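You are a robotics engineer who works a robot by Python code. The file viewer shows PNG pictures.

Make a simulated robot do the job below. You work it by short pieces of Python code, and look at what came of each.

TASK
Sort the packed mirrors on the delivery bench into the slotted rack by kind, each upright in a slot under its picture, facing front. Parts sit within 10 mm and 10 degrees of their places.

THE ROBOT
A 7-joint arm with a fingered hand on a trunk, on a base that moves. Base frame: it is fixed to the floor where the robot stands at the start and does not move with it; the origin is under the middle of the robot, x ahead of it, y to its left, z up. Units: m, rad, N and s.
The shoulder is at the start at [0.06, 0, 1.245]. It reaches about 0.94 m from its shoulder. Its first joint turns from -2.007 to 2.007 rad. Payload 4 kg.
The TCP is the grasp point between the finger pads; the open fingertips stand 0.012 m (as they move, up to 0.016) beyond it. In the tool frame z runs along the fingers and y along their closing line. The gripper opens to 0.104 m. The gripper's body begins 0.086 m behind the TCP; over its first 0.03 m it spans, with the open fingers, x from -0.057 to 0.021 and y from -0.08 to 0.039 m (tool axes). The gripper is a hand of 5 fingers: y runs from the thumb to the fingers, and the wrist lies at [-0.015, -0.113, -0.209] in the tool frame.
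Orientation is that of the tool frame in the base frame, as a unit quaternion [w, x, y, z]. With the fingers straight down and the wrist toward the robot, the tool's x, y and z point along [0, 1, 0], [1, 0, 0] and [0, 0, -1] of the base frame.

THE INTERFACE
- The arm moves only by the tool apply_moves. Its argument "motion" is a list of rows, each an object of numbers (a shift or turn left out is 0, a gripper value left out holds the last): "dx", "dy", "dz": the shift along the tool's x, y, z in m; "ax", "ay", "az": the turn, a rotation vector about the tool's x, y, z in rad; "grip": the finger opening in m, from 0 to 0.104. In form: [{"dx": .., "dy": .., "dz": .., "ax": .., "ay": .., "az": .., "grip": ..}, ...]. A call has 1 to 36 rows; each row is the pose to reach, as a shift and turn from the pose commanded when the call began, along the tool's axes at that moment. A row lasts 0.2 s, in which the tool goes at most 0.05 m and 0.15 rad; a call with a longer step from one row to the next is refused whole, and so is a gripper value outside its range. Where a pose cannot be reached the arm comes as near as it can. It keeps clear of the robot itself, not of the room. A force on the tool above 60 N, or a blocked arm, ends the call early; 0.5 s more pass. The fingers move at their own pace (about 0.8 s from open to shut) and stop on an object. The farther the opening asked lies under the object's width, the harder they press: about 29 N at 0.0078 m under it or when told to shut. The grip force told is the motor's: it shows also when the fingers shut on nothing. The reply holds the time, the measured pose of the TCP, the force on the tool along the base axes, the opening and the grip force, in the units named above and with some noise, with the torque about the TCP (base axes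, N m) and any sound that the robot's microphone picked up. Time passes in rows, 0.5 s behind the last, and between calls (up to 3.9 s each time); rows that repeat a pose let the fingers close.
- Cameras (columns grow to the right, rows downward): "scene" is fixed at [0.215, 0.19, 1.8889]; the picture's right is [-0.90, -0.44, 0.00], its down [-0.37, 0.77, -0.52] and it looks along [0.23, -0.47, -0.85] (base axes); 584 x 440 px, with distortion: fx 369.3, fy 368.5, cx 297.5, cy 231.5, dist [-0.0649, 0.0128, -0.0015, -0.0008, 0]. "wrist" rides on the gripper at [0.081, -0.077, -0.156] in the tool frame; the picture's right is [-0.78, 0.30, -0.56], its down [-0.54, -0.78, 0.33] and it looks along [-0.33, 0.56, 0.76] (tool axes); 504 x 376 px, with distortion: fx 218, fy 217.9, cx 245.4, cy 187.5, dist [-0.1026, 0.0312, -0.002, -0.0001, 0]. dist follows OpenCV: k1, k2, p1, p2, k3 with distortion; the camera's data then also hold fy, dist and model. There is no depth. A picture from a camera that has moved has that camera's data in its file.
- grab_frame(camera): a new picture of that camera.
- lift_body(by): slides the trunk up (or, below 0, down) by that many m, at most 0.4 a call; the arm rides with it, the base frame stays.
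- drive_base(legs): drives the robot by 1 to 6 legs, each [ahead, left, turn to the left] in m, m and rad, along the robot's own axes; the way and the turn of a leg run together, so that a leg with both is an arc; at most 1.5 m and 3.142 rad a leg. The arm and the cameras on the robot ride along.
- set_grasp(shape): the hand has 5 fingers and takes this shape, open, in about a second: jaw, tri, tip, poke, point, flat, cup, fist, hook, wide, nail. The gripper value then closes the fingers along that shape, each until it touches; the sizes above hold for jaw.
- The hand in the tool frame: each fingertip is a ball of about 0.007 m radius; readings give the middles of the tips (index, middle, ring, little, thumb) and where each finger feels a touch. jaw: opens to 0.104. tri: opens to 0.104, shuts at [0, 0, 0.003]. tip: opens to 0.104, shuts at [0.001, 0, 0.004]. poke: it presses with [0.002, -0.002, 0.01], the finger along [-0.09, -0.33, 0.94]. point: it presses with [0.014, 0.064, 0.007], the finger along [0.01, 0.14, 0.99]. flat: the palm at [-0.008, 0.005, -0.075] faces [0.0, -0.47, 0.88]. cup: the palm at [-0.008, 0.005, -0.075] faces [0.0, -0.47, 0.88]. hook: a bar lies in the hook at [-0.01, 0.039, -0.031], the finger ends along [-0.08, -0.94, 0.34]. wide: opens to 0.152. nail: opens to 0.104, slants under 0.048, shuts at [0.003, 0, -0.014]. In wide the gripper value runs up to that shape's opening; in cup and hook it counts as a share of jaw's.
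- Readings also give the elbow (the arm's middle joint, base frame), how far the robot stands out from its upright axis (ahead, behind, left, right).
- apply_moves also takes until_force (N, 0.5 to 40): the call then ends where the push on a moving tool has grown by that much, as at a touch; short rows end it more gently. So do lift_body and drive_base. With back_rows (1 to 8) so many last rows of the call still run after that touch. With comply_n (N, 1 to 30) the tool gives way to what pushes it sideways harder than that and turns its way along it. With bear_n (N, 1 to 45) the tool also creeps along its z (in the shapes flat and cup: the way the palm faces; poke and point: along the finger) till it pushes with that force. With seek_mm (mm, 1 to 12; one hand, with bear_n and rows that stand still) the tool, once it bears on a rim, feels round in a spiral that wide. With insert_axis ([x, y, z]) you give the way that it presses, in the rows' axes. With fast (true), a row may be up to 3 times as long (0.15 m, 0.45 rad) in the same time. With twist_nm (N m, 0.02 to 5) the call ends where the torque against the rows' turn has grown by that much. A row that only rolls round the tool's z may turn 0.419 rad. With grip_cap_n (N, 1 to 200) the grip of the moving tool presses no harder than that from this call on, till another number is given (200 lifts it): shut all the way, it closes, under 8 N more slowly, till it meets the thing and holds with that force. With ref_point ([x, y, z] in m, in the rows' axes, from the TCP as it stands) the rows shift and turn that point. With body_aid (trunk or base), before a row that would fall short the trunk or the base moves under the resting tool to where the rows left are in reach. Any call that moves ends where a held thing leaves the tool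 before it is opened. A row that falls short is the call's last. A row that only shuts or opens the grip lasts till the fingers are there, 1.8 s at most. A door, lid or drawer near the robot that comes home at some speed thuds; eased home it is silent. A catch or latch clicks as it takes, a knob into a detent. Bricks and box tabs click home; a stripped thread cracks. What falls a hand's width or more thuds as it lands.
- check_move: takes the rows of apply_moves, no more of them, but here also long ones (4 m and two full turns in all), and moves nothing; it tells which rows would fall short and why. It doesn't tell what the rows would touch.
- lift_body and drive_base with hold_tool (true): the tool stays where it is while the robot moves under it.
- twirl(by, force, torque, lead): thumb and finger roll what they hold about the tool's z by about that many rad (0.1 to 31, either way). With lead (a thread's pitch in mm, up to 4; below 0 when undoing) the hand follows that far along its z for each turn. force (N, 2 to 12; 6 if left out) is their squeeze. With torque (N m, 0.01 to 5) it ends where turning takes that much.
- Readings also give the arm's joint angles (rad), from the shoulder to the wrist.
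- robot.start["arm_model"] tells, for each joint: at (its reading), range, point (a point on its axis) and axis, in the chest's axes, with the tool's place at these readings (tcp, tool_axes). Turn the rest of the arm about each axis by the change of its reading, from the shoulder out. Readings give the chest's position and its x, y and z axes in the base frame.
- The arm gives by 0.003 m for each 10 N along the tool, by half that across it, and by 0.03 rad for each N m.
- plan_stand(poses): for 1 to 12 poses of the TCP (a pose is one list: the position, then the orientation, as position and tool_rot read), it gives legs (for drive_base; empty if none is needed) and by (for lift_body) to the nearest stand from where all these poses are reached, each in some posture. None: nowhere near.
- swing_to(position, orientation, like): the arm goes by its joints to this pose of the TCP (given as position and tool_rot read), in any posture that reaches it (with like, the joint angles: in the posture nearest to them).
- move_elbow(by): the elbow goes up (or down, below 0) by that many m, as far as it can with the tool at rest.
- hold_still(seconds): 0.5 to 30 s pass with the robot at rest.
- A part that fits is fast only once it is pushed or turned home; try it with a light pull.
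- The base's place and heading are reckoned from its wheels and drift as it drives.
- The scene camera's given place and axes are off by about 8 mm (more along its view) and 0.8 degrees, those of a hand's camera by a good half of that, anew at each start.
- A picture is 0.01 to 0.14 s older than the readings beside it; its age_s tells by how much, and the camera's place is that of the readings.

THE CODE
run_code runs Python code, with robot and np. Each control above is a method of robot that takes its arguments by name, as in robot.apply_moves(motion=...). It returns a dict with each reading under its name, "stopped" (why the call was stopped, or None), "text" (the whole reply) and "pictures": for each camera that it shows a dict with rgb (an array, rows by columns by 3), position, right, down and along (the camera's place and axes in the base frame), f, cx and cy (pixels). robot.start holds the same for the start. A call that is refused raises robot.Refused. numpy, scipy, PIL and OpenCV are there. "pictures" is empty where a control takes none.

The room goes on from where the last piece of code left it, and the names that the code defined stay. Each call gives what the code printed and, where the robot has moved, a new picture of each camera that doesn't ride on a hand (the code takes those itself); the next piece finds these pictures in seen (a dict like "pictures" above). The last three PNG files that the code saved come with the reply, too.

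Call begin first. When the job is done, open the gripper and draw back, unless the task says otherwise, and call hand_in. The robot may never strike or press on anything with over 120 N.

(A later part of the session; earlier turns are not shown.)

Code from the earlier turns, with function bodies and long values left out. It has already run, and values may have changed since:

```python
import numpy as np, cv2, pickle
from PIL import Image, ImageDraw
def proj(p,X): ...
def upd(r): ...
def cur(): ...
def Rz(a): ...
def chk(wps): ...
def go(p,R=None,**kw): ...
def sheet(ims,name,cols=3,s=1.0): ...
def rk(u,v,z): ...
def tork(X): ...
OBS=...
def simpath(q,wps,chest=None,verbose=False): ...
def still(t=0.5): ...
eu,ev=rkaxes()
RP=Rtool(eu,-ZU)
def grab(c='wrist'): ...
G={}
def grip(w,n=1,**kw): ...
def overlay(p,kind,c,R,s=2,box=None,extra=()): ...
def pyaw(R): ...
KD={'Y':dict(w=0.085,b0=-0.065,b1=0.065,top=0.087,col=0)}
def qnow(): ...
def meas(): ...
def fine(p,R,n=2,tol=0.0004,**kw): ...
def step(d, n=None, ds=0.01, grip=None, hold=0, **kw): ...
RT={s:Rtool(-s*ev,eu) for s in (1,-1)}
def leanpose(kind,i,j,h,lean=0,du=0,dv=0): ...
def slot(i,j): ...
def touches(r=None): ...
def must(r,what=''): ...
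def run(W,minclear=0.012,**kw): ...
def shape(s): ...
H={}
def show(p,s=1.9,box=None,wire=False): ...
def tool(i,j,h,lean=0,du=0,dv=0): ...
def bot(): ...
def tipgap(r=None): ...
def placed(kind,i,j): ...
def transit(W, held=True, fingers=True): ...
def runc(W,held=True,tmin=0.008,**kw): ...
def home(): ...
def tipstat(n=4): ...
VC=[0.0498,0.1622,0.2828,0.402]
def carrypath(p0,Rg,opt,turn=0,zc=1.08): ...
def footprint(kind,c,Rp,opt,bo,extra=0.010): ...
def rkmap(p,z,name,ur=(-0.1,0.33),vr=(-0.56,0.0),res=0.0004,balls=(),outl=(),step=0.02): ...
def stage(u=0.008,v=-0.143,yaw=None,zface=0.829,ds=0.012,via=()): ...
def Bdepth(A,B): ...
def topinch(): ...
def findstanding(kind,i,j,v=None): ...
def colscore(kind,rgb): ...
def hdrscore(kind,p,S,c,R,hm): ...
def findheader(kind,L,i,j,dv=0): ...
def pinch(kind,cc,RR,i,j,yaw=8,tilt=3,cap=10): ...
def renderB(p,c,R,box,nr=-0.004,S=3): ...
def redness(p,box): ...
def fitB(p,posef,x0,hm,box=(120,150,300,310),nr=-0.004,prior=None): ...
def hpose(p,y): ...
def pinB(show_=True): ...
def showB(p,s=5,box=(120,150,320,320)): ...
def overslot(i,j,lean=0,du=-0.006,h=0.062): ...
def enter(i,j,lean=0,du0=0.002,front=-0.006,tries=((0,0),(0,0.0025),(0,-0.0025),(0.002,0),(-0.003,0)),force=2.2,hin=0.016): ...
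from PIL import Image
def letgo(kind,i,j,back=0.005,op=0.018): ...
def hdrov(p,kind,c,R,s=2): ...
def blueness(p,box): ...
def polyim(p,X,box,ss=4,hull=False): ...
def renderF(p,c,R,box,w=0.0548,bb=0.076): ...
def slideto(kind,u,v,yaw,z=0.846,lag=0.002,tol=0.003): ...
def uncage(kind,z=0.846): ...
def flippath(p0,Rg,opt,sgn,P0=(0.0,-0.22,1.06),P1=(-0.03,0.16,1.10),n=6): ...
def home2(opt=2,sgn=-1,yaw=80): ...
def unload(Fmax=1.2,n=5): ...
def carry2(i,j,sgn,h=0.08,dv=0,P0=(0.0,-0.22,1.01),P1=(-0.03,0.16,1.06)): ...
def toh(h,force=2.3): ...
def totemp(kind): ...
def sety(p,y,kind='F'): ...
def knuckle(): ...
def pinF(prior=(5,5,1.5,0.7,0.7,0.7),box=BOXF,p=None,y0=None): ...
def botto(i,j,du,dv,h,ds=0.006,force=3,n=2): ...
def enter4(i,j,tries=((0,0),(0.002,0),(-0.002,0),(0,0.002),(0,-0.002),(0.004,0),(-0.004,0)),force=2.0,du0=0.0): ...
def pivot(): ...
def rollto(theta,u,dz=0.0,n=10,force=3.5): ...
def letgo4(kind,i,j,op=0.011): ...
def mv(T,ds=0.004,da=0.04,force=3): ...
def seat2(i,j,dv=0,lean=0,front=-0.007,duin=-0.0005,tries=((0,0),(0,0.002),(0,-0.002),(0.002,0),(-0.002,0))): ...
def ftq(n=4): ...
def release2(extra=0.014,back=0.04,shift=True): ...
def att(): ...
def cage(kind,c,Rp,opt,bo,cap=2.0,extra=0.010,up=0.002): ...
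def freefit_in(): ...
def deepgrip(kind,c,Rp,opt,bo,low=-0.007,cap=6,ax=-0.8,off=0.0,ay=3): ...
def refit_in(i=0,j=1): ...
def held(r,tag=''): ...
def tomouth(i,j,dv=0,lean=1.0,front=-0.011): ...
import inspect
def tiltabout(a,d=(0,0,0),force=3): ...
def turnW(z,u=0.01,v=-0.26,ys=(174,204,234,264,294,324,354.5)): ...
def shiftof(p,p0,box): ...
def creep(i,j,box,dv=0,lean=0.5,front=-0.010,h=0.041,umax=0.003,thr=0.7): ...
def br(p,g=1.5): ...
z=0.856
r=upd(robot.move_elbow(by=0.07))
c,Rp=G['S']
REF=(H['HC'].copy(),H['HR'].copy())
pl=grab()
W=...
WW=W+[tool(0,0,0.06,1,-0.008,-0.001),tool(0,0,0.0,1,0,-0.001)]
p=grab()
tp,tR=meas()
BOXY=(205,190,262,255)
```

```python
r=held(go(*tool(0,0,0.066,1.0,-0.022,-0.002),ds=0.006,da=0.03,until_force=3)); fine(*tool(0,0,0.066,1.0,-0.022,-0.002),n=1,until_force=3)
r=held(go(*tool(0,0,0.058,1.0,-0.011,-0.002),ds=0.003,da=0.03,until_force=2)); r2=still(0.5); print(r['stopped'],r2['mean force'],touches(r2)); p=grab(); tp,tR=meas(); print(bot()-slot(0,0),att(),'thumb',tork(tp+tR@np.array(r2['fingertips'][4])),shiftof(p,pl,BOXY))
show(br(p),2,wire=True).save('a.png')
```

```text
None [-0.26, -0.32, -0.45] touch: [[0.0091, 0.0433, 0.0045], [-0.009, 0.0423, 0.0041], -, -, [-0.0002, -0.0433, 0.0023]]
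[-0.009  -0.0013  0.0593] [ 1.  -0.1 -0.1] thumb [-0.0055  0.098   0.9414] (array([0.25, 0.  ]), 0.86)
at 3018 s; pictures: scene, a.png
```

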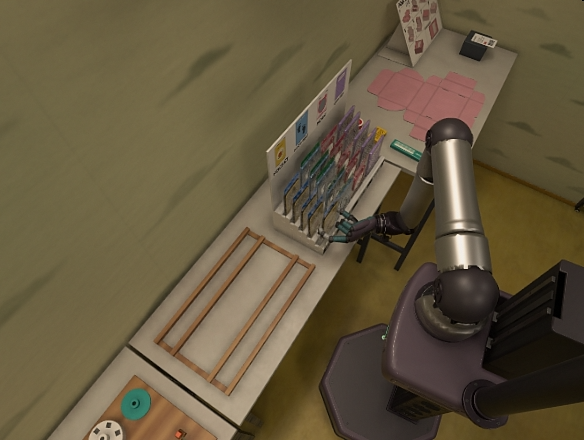

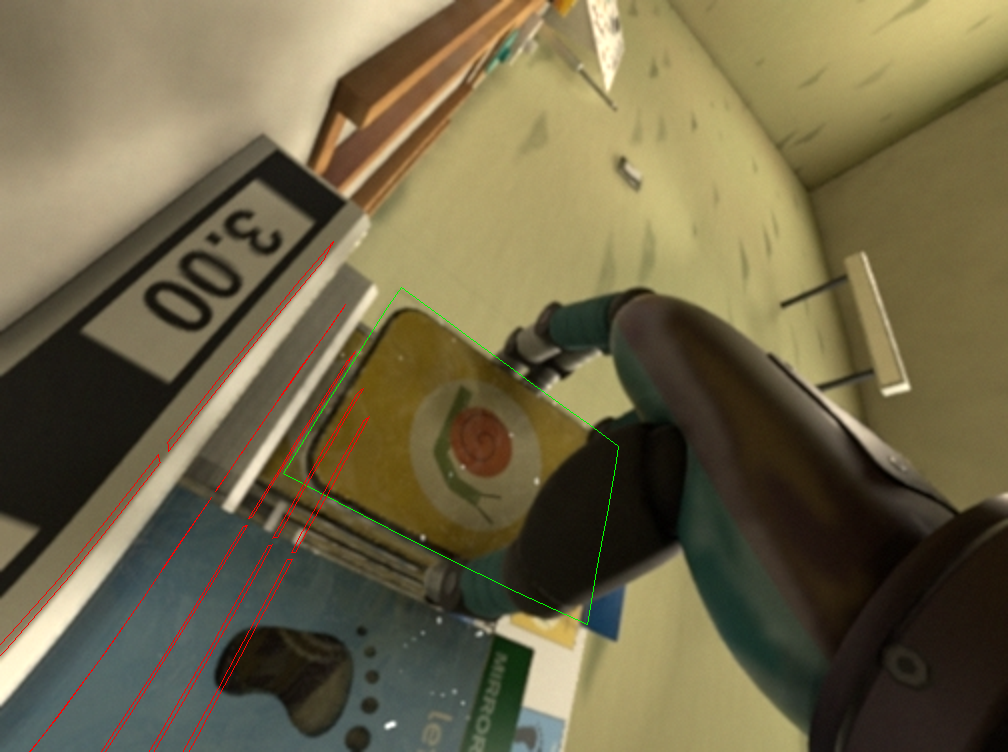

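```python
h=seat2(0,0,dv=-0.0015,lean=1.0,front=-0.008,duin=0.0,tries=((0,0),(0,0.002),(0.002,0.001),(-0.002,0.001))); p=grab(); tp,tR=meas(); overlay(br(p),'Y',tp+tR@H['HC'],tR@H['HR']).save('a.png'); print(h,att(),bot()-slot(0,0),shiftof(p,pl,(225,195,262,240)))
```

```text
try 0 0 [-0.001  -0.0019  0.0371] -> [-0.0002 -0.0013  0.0209] free [0.3, 0.2, -0.5]
seat [-0.0001 -0.0027 -0.    ] stopped [0.32, -0.07, 1.07] touch: [[0.0088, 0.0431, 0.0026], [-0.0085, 0.043, 0.0038], -, -, [-0.0001, -0.0422, 0.0031]]
-3.807146084833235e-06 [ 0.7 -0.1  0.2] [-0.0001 -0.0026  0.0001] (array([1.5 , 0.75]), 0.67)
at 3029 s; pictures: scene, a.png
```

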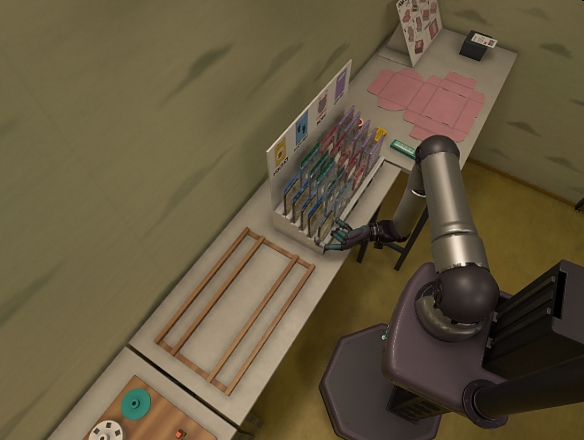

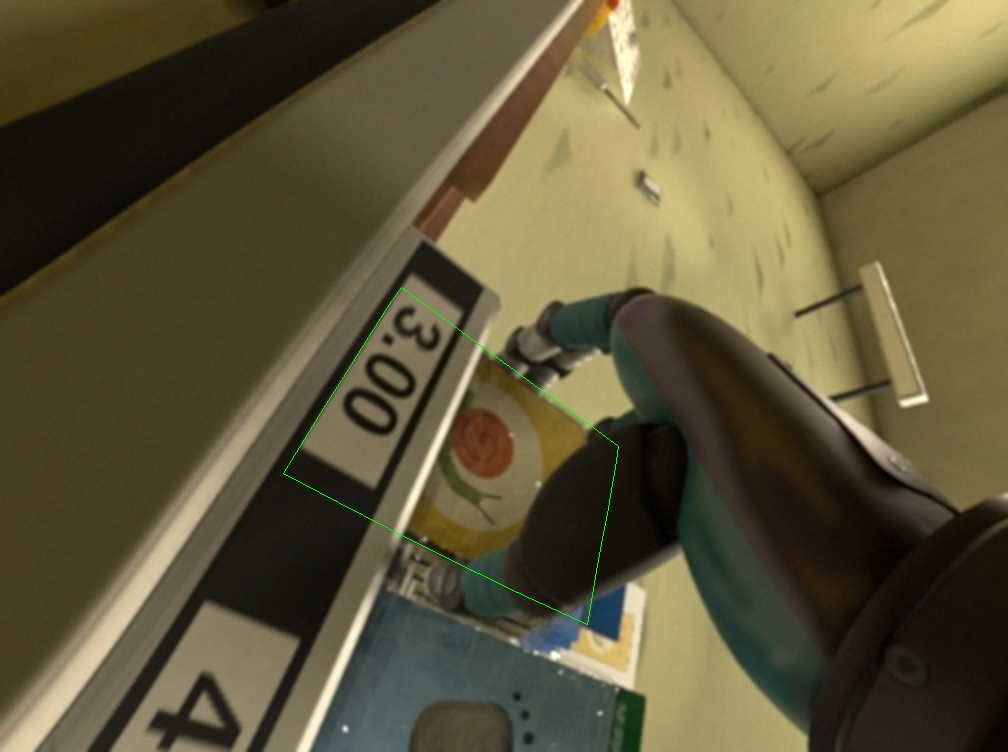

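```python
step([0,0,0.0004],n=1)
r=grip(0.0885); r=still(0.7); tp,tR=meas(); print('open',round(tipgap(),4),r['mean force'],touches(r),[tork(tp+tR@np.array(t)).round(4) for t in np.array(r['fingertips'])[[0,4]]])
p1=grab()
must(step(-eu*0.022,ds=0.002,until_force=2.5),'back'); r=still(0.5); print(r['mean force'],touches(r)); must(step(-eu*0.025+[0,0,0.015],ds=0.01,until_force=4),'back'); still(0.5); p2=grab(); placed('Y',0,0)
sheet([hdrov(br(q),'Y',*leanpose('Y',0,0,0,0,0,-0.0026)) for q in (p1,p2)],'a.png',cols=2,s=0.9)
```

```text
open 0.0908 [-0.12, 0.27, -0.03] touch: [-, -, -, -, [0.0023, -0.0607, 0.0021]] [array([ 0.0043, -0.0059,  0.8722]), array([0.004 , 0.0992, 0.8807])]
[0.41, -0.35, 0.07] no touch
at 3036 s; pictures: scene, a.png
```

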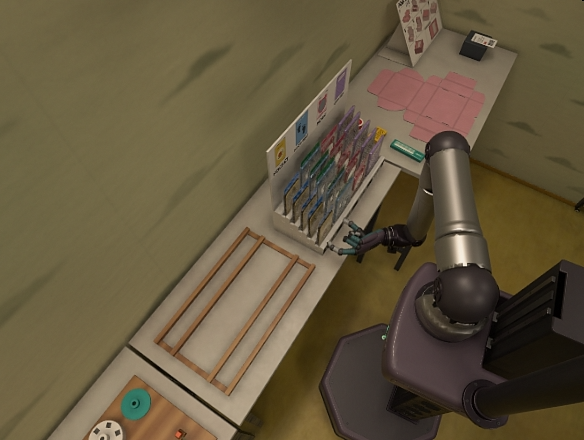

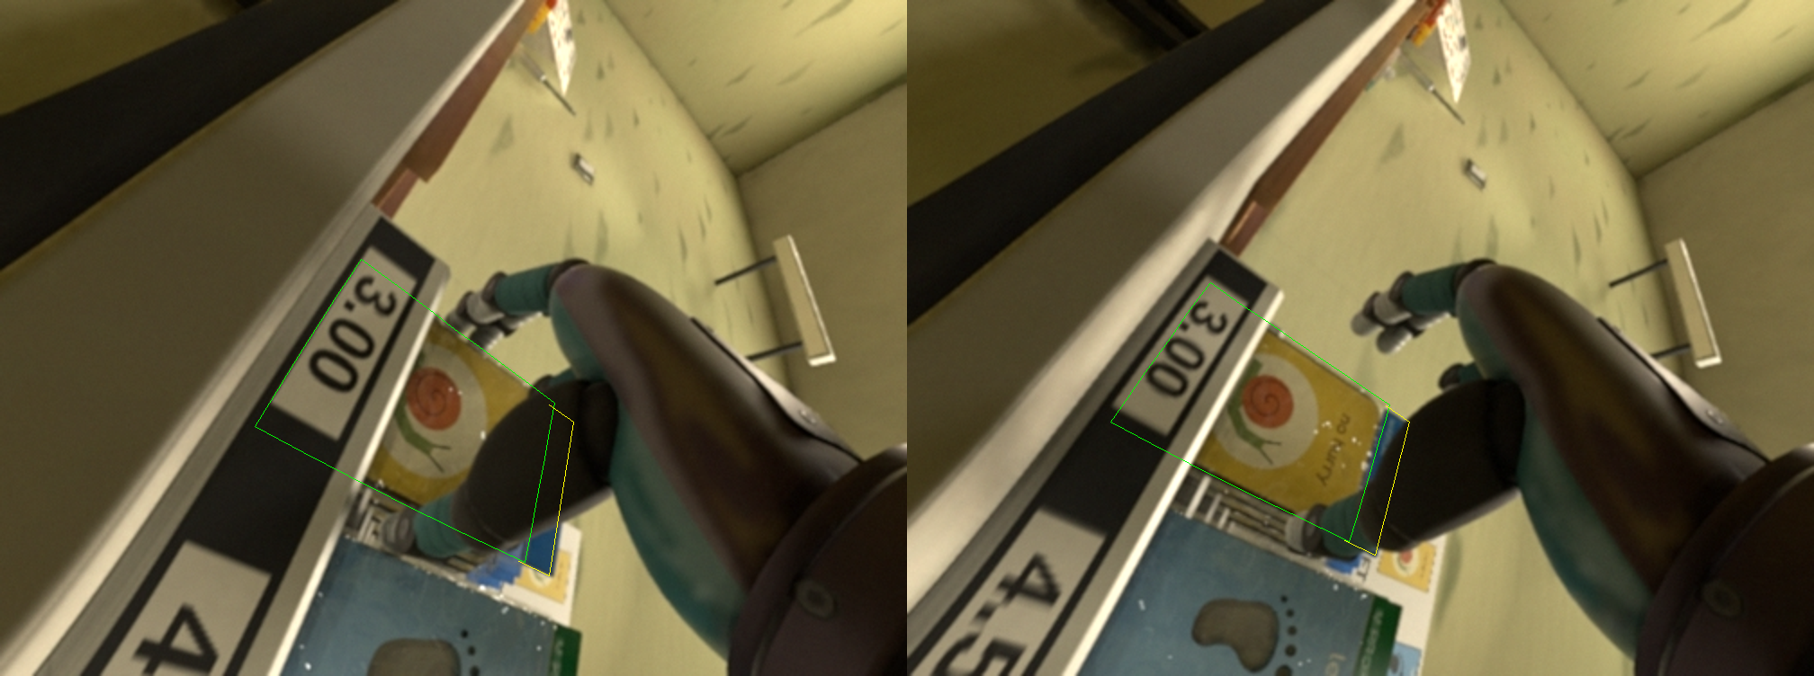

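```python
tp,tR=cur(); run([(np.r_[tp[:2],1.07],tR)]); runc([(rk(-0.06,0.16,1.10),RT[1]),(rk(-0.05,0.16,1.14),RP)],held=False); print(qnow()); grip(0.02)
print({k:v for k,v in OBS.items() if k in('board','wall','table')})
VW=[]; 
for v in (0.10,0.22,0.34,0.46):
    W=[(rk(-0.02,v,1.11),RP),(rk(0.06,v,1.12),RP)]; print(v,chk(W)['text'].split('\n')[0][:80],transit(W,held=False),[a[1] for a in simpath(qnow(),W)[1]])
```

```text
[ 0.806  0.363 -0.288  1.93  -2.098 -0.738  1.422]
{'wall': ([0.327, -3, 0], [1, 3, 3]), 'board': ([0.163, -0.006, 0.8], [0.171, 0.466, 1.192]), 'table': ([-0.094, -2, 0.76], [0.33, 0.49, 0.8])}
0.1 every row is in reach [(0.088, 'p21'), (0.048, 'board')] [(0.162, 'board', 2), (0.084, 'board', 2)]
0.22 every row is in reach [(0.087, 'p21'), (0.048, 'board')] [(0.162, 'board', 2), (0.084, 'board', 2)]
0.34 every row is in reach [(0.106, 'p22'), (0.048, 'board')] [(0.162, 'board', 2), (0.084, 'board', 2)]
0.46 would fall short: row 2 (row 2: joint 4 at its end (1 is at the shoulder); short [(0.116, 'p23'), (0.048, 'board')] [(0.162, 'board', 2), (0.087, 'board', 2)]
at 3044 s; pictures: scene
```

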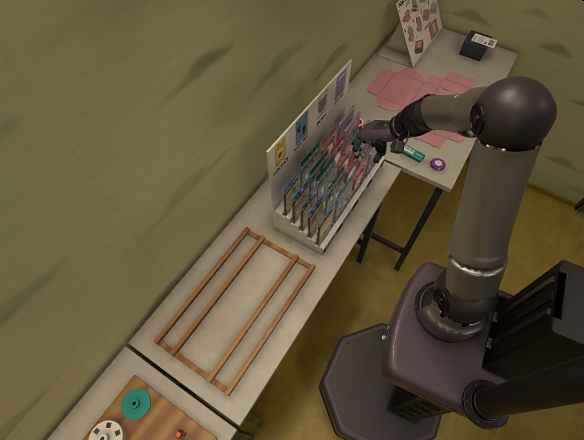

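```python
VW={}
for j in range(4):
    L=[]
    for u,z in ((-0.03,1.10),(0.055 if j<3 else 0.03,1.11)):
        W=[(rk(u,VC[j]+0.06,z),RP)]; t=chk(W)['text'].split('\n')[0]
        if 'every' not in t: print(j,u,t[:120]); continue
        runc(W,held=False); still(0.6); L.append(grab())
    VW[j]=L
sheet([br(p,1.3) for j in (0,1) for p in VW[j]],'a.png',cols=2,s=1.8); sheet([br(p,1.3) for j in (2,3) for p in VW[j]],'b.png',cols=2,s=1.8)
```

```text
at 3060 s; pictures: scene, a.png, b.png
```

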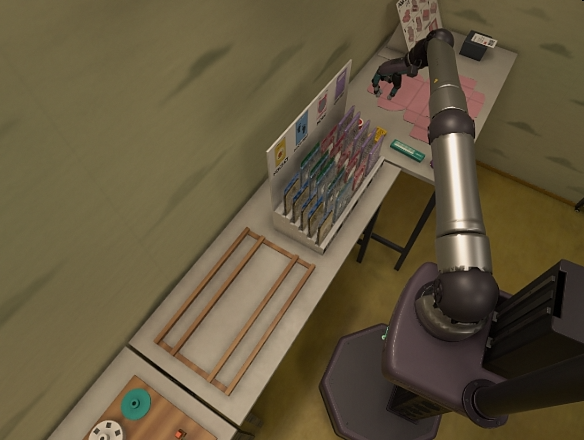

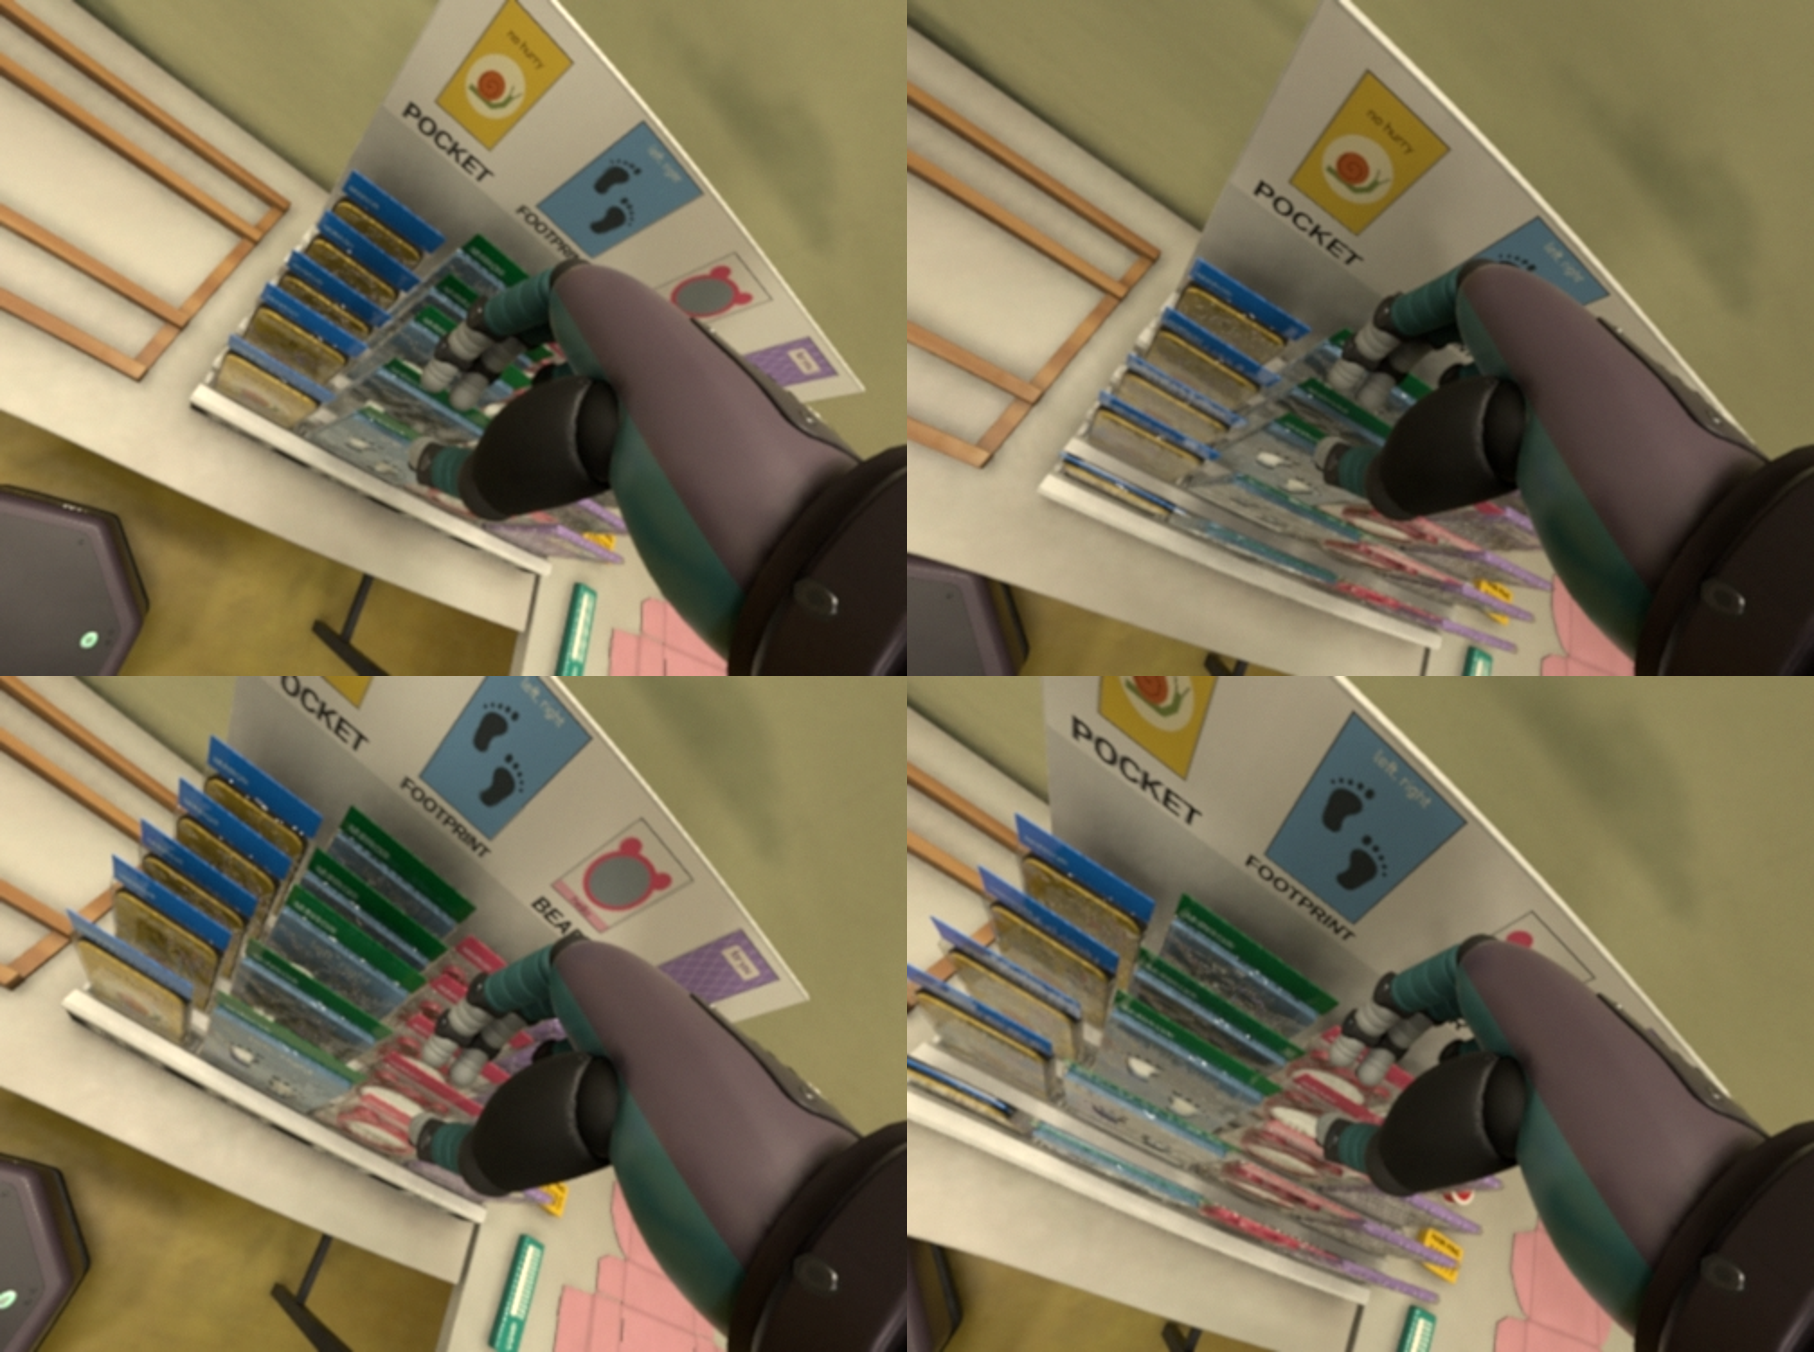

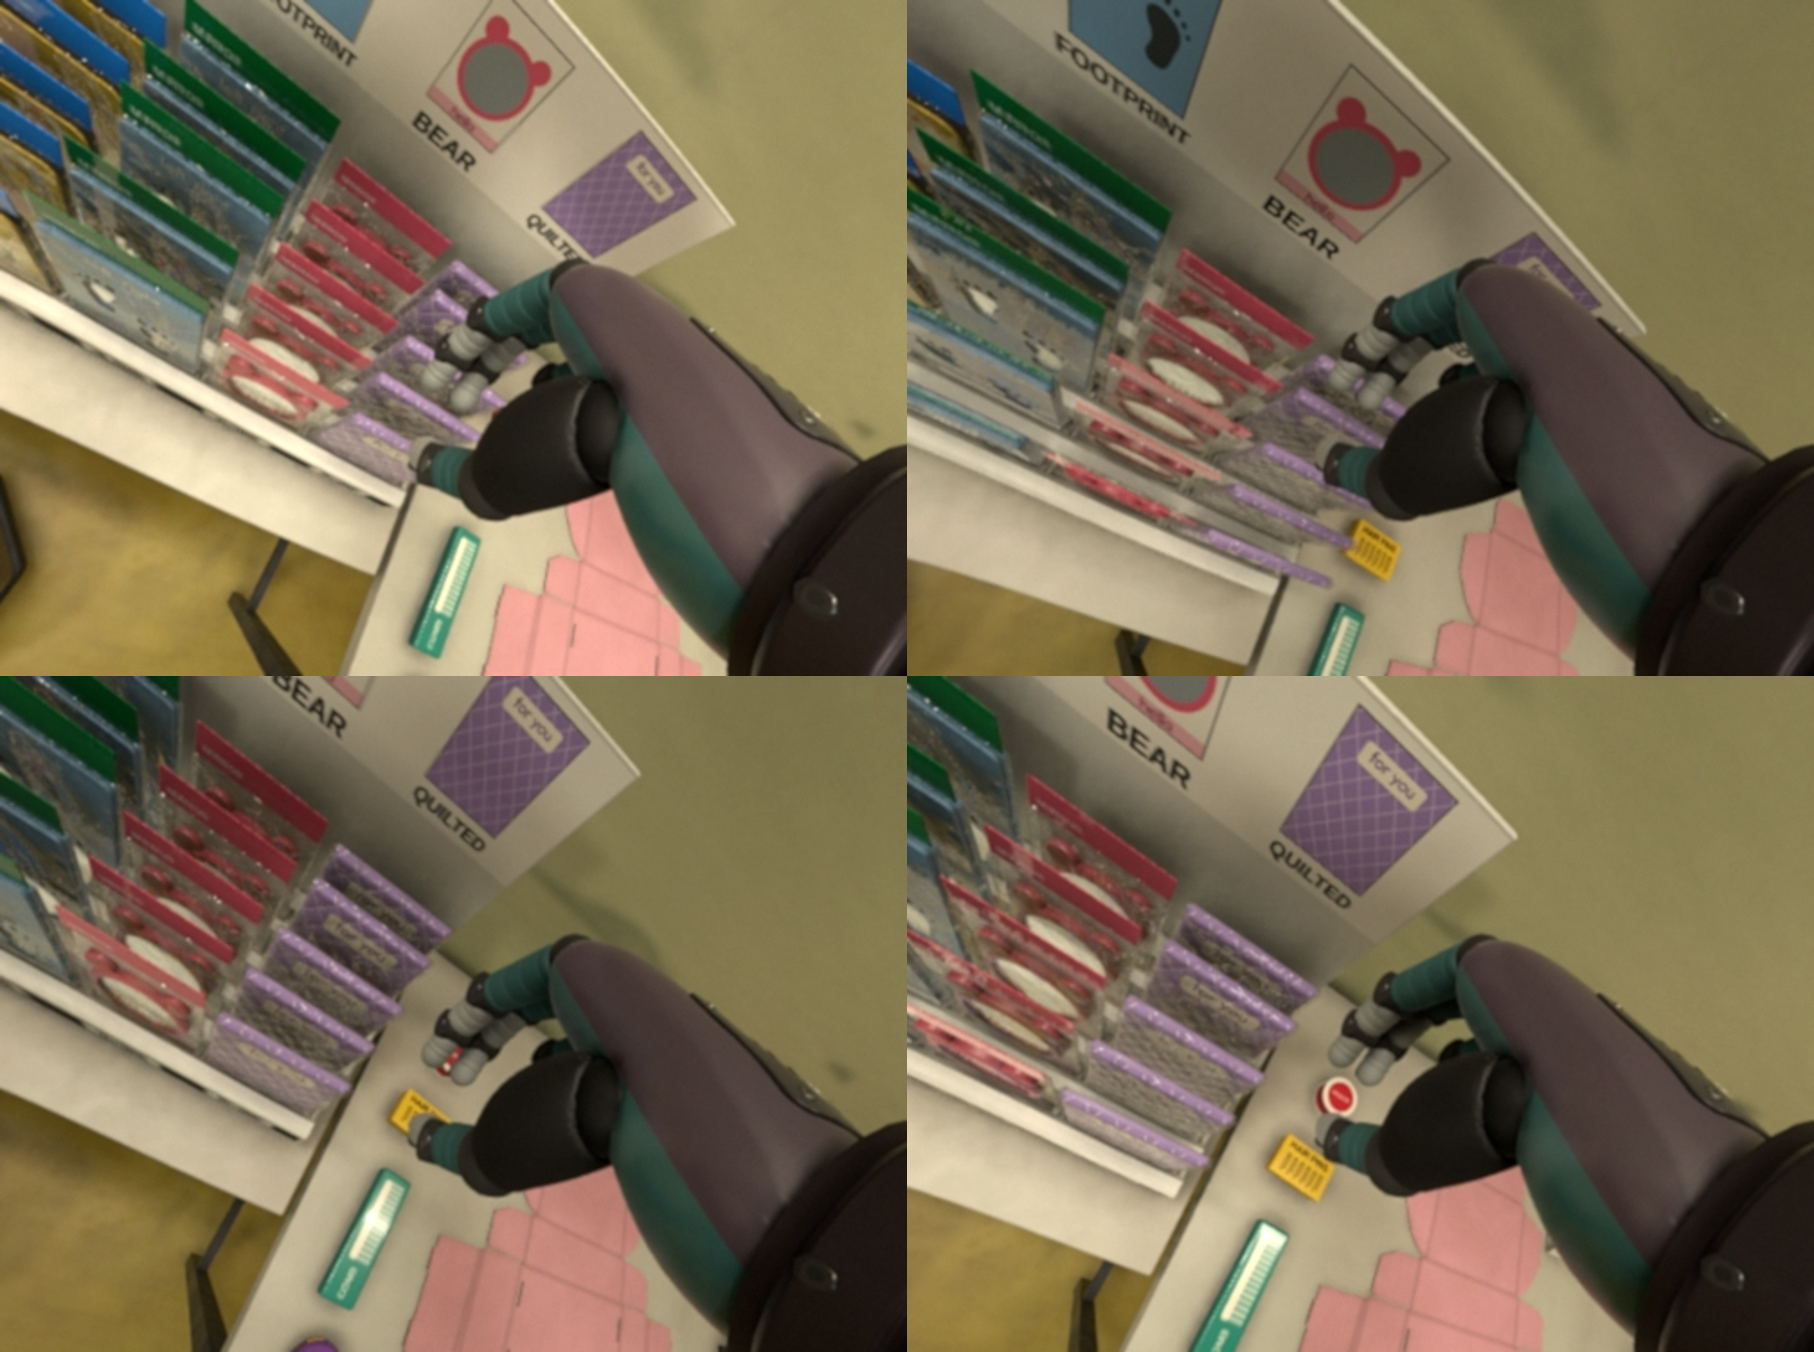

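```python
for kind,j in (('Y',0),('F',1),('B',2)):
    for i in range(5):
        print(kind,i,end=' '); findheader(kind,VW[j]+VW[j+1][:1] if j else VW[0]+VW[1],i,j)
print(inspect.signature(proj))
def tops(p,kind,j,s=5,box=None):
    im=Image.fromarray(br(p,1.3)['rgb']).resize((504*s,376*s),Image.BICUBIC); d=ImageDraw.Draw(im); k=KD[kind]; pts=[]
    for i in range(5):
        for lean,col in ((0,(255,255,0)),(8,(255,0,0)),(-5,(0,255,255))):
            c,R=leanpose(kind,i,j,0,lean,np.clip(lean*0.0003,-0.002,0.002)); X=np.array([c+R@[a*k['w']/2,k['top'],-0.00425] for a in np.linspace(-1,1,5)])
            U=(np.array(proj(p,X))[:,:2]+0.5)*s; pts+=list(U)
            if lean==0: d.line([tuple(x) for x in U],fill=col)
            else: d.line([tuple(x) for x in U[:2]],fill=col)
    pts=np.array(pts); return im.crop([int(pts[:,0].min()-60),int(pts[:,1].min()-60),int(pts[:,0].min()+800),int(pts[:,1].min()+900)])
sheet([tops(p,'Q',3) for p in VW[3]],'a.png',cols=2)
```

```text
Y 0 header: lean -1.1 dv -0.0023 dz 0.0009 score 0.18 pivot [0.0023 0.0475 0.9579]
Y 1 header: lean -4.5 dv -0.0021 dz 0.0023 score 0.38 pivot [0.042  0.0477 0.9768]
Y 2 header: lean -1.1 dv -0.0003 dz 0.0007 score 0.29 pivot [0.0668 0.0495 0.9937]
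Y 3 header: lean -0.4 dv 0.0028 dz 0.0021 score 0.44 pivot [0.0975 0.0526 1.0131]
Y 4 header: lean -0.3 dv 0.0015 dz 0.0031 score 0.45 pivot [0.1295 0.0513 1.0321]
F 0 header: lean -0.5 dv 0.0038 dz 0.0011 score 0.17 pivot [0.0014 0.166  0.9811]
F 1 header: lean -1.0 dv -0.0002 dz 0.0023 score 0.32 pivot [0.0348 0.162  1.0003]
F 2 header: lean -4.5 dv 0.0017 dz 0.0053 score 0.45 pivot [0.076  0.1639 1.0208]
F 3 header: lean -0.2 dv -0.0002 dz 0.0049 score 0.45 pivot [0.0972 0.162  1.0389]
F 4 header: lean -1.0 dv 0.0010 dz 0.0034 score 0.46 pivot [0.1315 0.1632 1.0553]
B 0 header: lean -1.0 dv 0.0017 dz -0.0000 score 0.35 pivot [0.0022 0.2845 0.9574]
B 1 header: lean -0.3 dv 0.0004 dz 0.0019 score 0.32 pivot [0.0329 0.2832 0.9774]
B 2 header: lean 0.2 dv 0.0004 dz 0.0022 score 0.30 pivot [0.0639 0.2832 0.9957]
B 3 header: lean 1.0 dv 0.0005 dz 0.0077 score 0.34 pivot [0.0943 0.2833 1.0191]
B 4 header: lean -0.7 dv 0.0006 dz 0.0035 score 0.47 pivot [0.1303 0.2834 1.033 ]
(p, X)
at 3060 s; pictures: a.png
```

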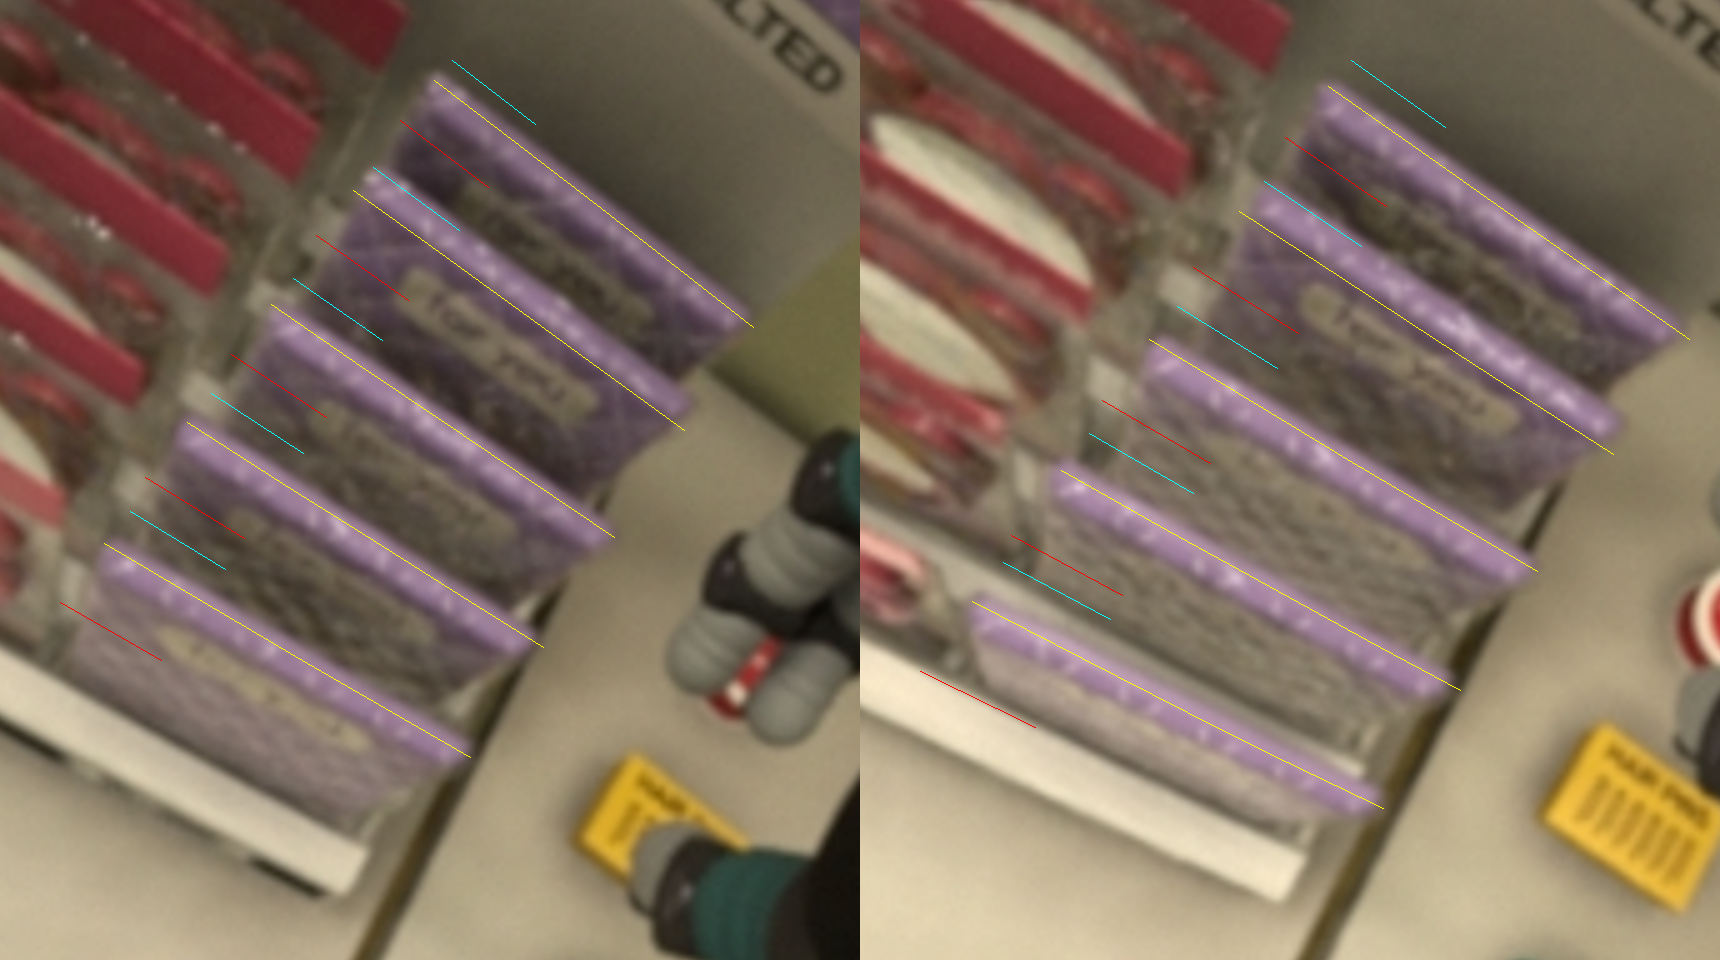

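```python
def tops2(p,kind,j,leans,s=5,sz=(900,950)):
    im=Image.fromarray(br(p,1.4)['rgb']).resize((504*s,376*s),Image.BICUBIC); d=ImageDraw.Draw(im); k=KD[kind]; pts=[]
    for i in range(5):
        for h,col in ((0,(255,255,0)),(0.008,(0,255,255))):
            c,R=leanpose(kind,i,j,h,leans[i],np.clip(leans[i]*0.0003,-0.002,0.002)); X=np.array([c+R@[a*k['w']/2,k['top'],-0.00425] for a in np.linspace(-1,1,5)])
            U=(np.array(proj(p,X))[:,:2]+0.5)*s; pts+=list(U)
            d.line([tuple(x) for x in (U if h==0 else U[-2:])],fill=col)
    pts=np.array(pts); x0,y0=int(pts[:,0].min()-40),int(pts[:,1].min()-40); return im.crop([x0,y0,x0+sz[0],y0+sz[1]])
sheet([tops2(p,'B',2,[0,0,0,0,0]) for p in (VW[2][0],VW[3][0])],'a.png',cols=2)
sheet([tops2(p,'F',1,[0,0,-4.5,0,0],sz=(950,1000)) for p in (VW[1][0],VW[2][0])],'b.png',cols=2)
```

```text
at 3060 s; pictures: a.png, b.png
```

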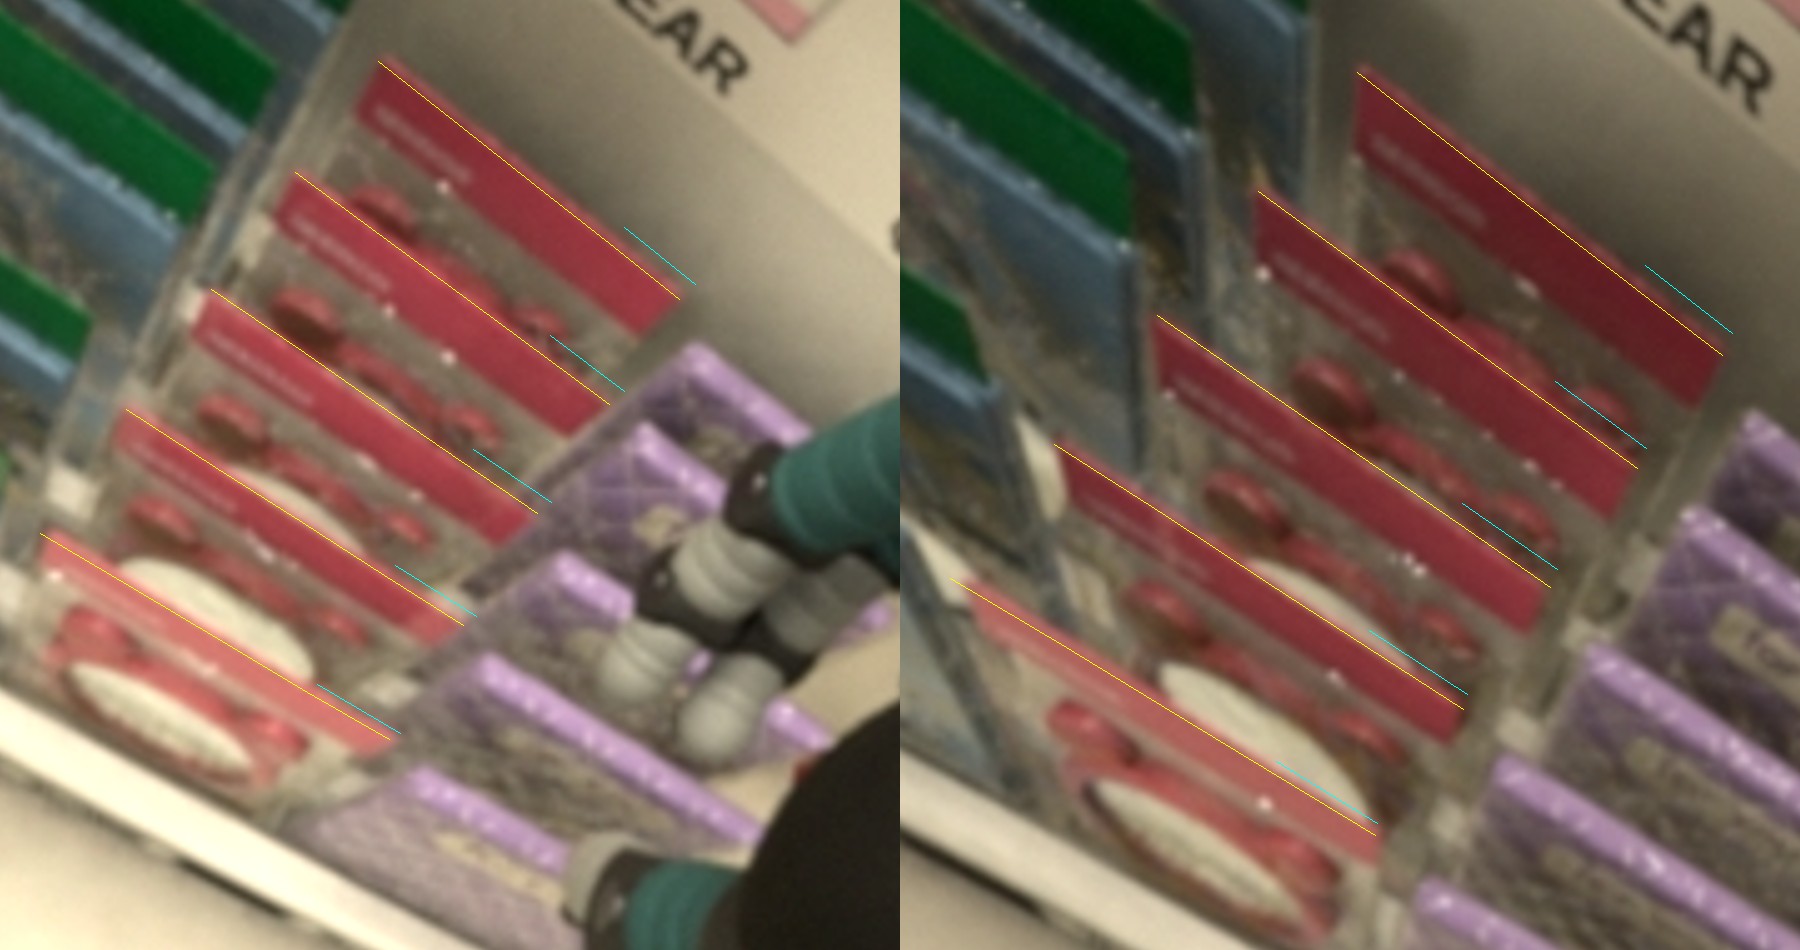

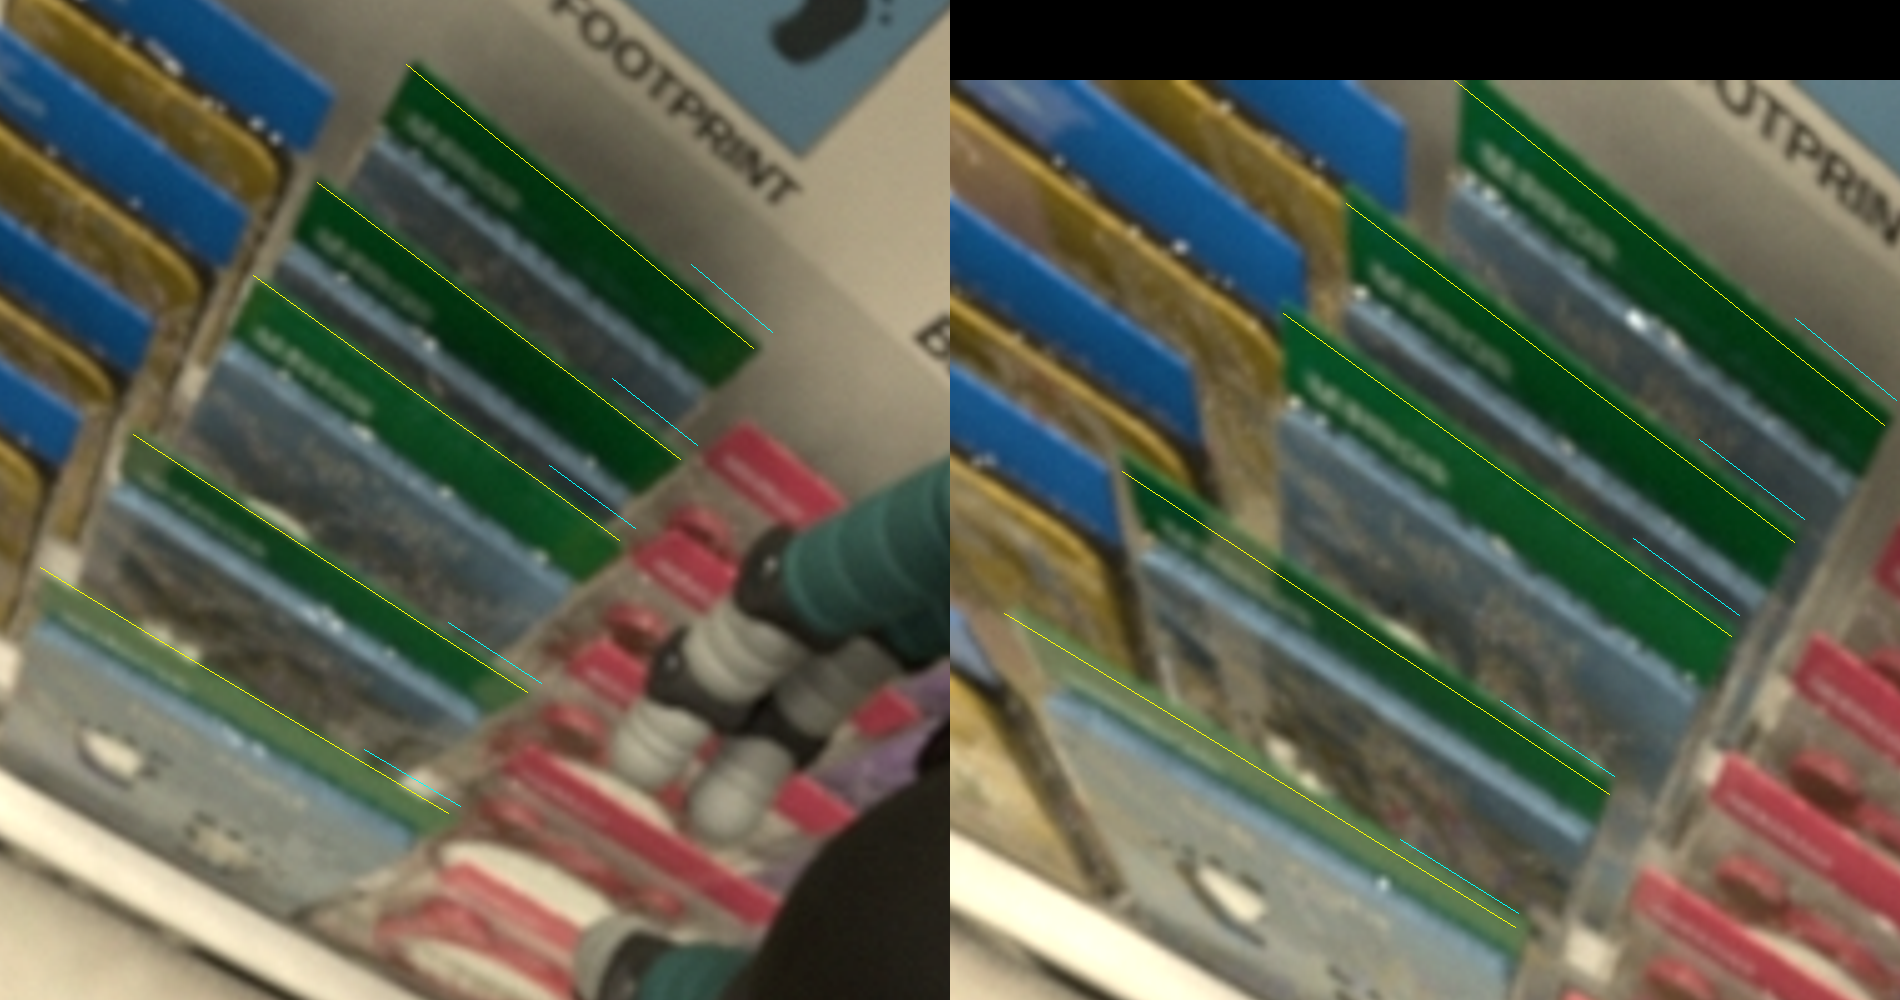

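```python
runc([(rk(-0.05,0.40,1.13),RP),(rk(-0.07,0.20,1.14),RP)],held=False); home(); shape('jaw'); grip(0.104)
W=[(rk(-0.10,-0.24,1.12),Rz(75)@RP)]; print(chk(W)['text'].split('\n')[0]); runc(W,held=False); r=still(2.0); print(tork(meas()[0]),r['width'],r['mean force'],touches(r))
s=grab('scene'); Image.fromarray(s['rgb']).crop([130,30,450,410]).resize((1120,1330),Image.BICUBIC).save('a.png')
s0=robot.start['pictures']['scene']['rgb']; sheet([Image.fromarray(s0),Image.fromarray(s['rgb'])],'b.png',cols=2,s=1.5)
```

```text
home q [ 0.326  0.421  0.216  2.065 -2.246 -0.721  1.08 ]
every row is in reach
[-0.1004 -0.2397  1.1192] 0.0976 [0.02, -0.14, 0.13] no touch
at 3072 s; pictures: scene, a.png, b.png
```

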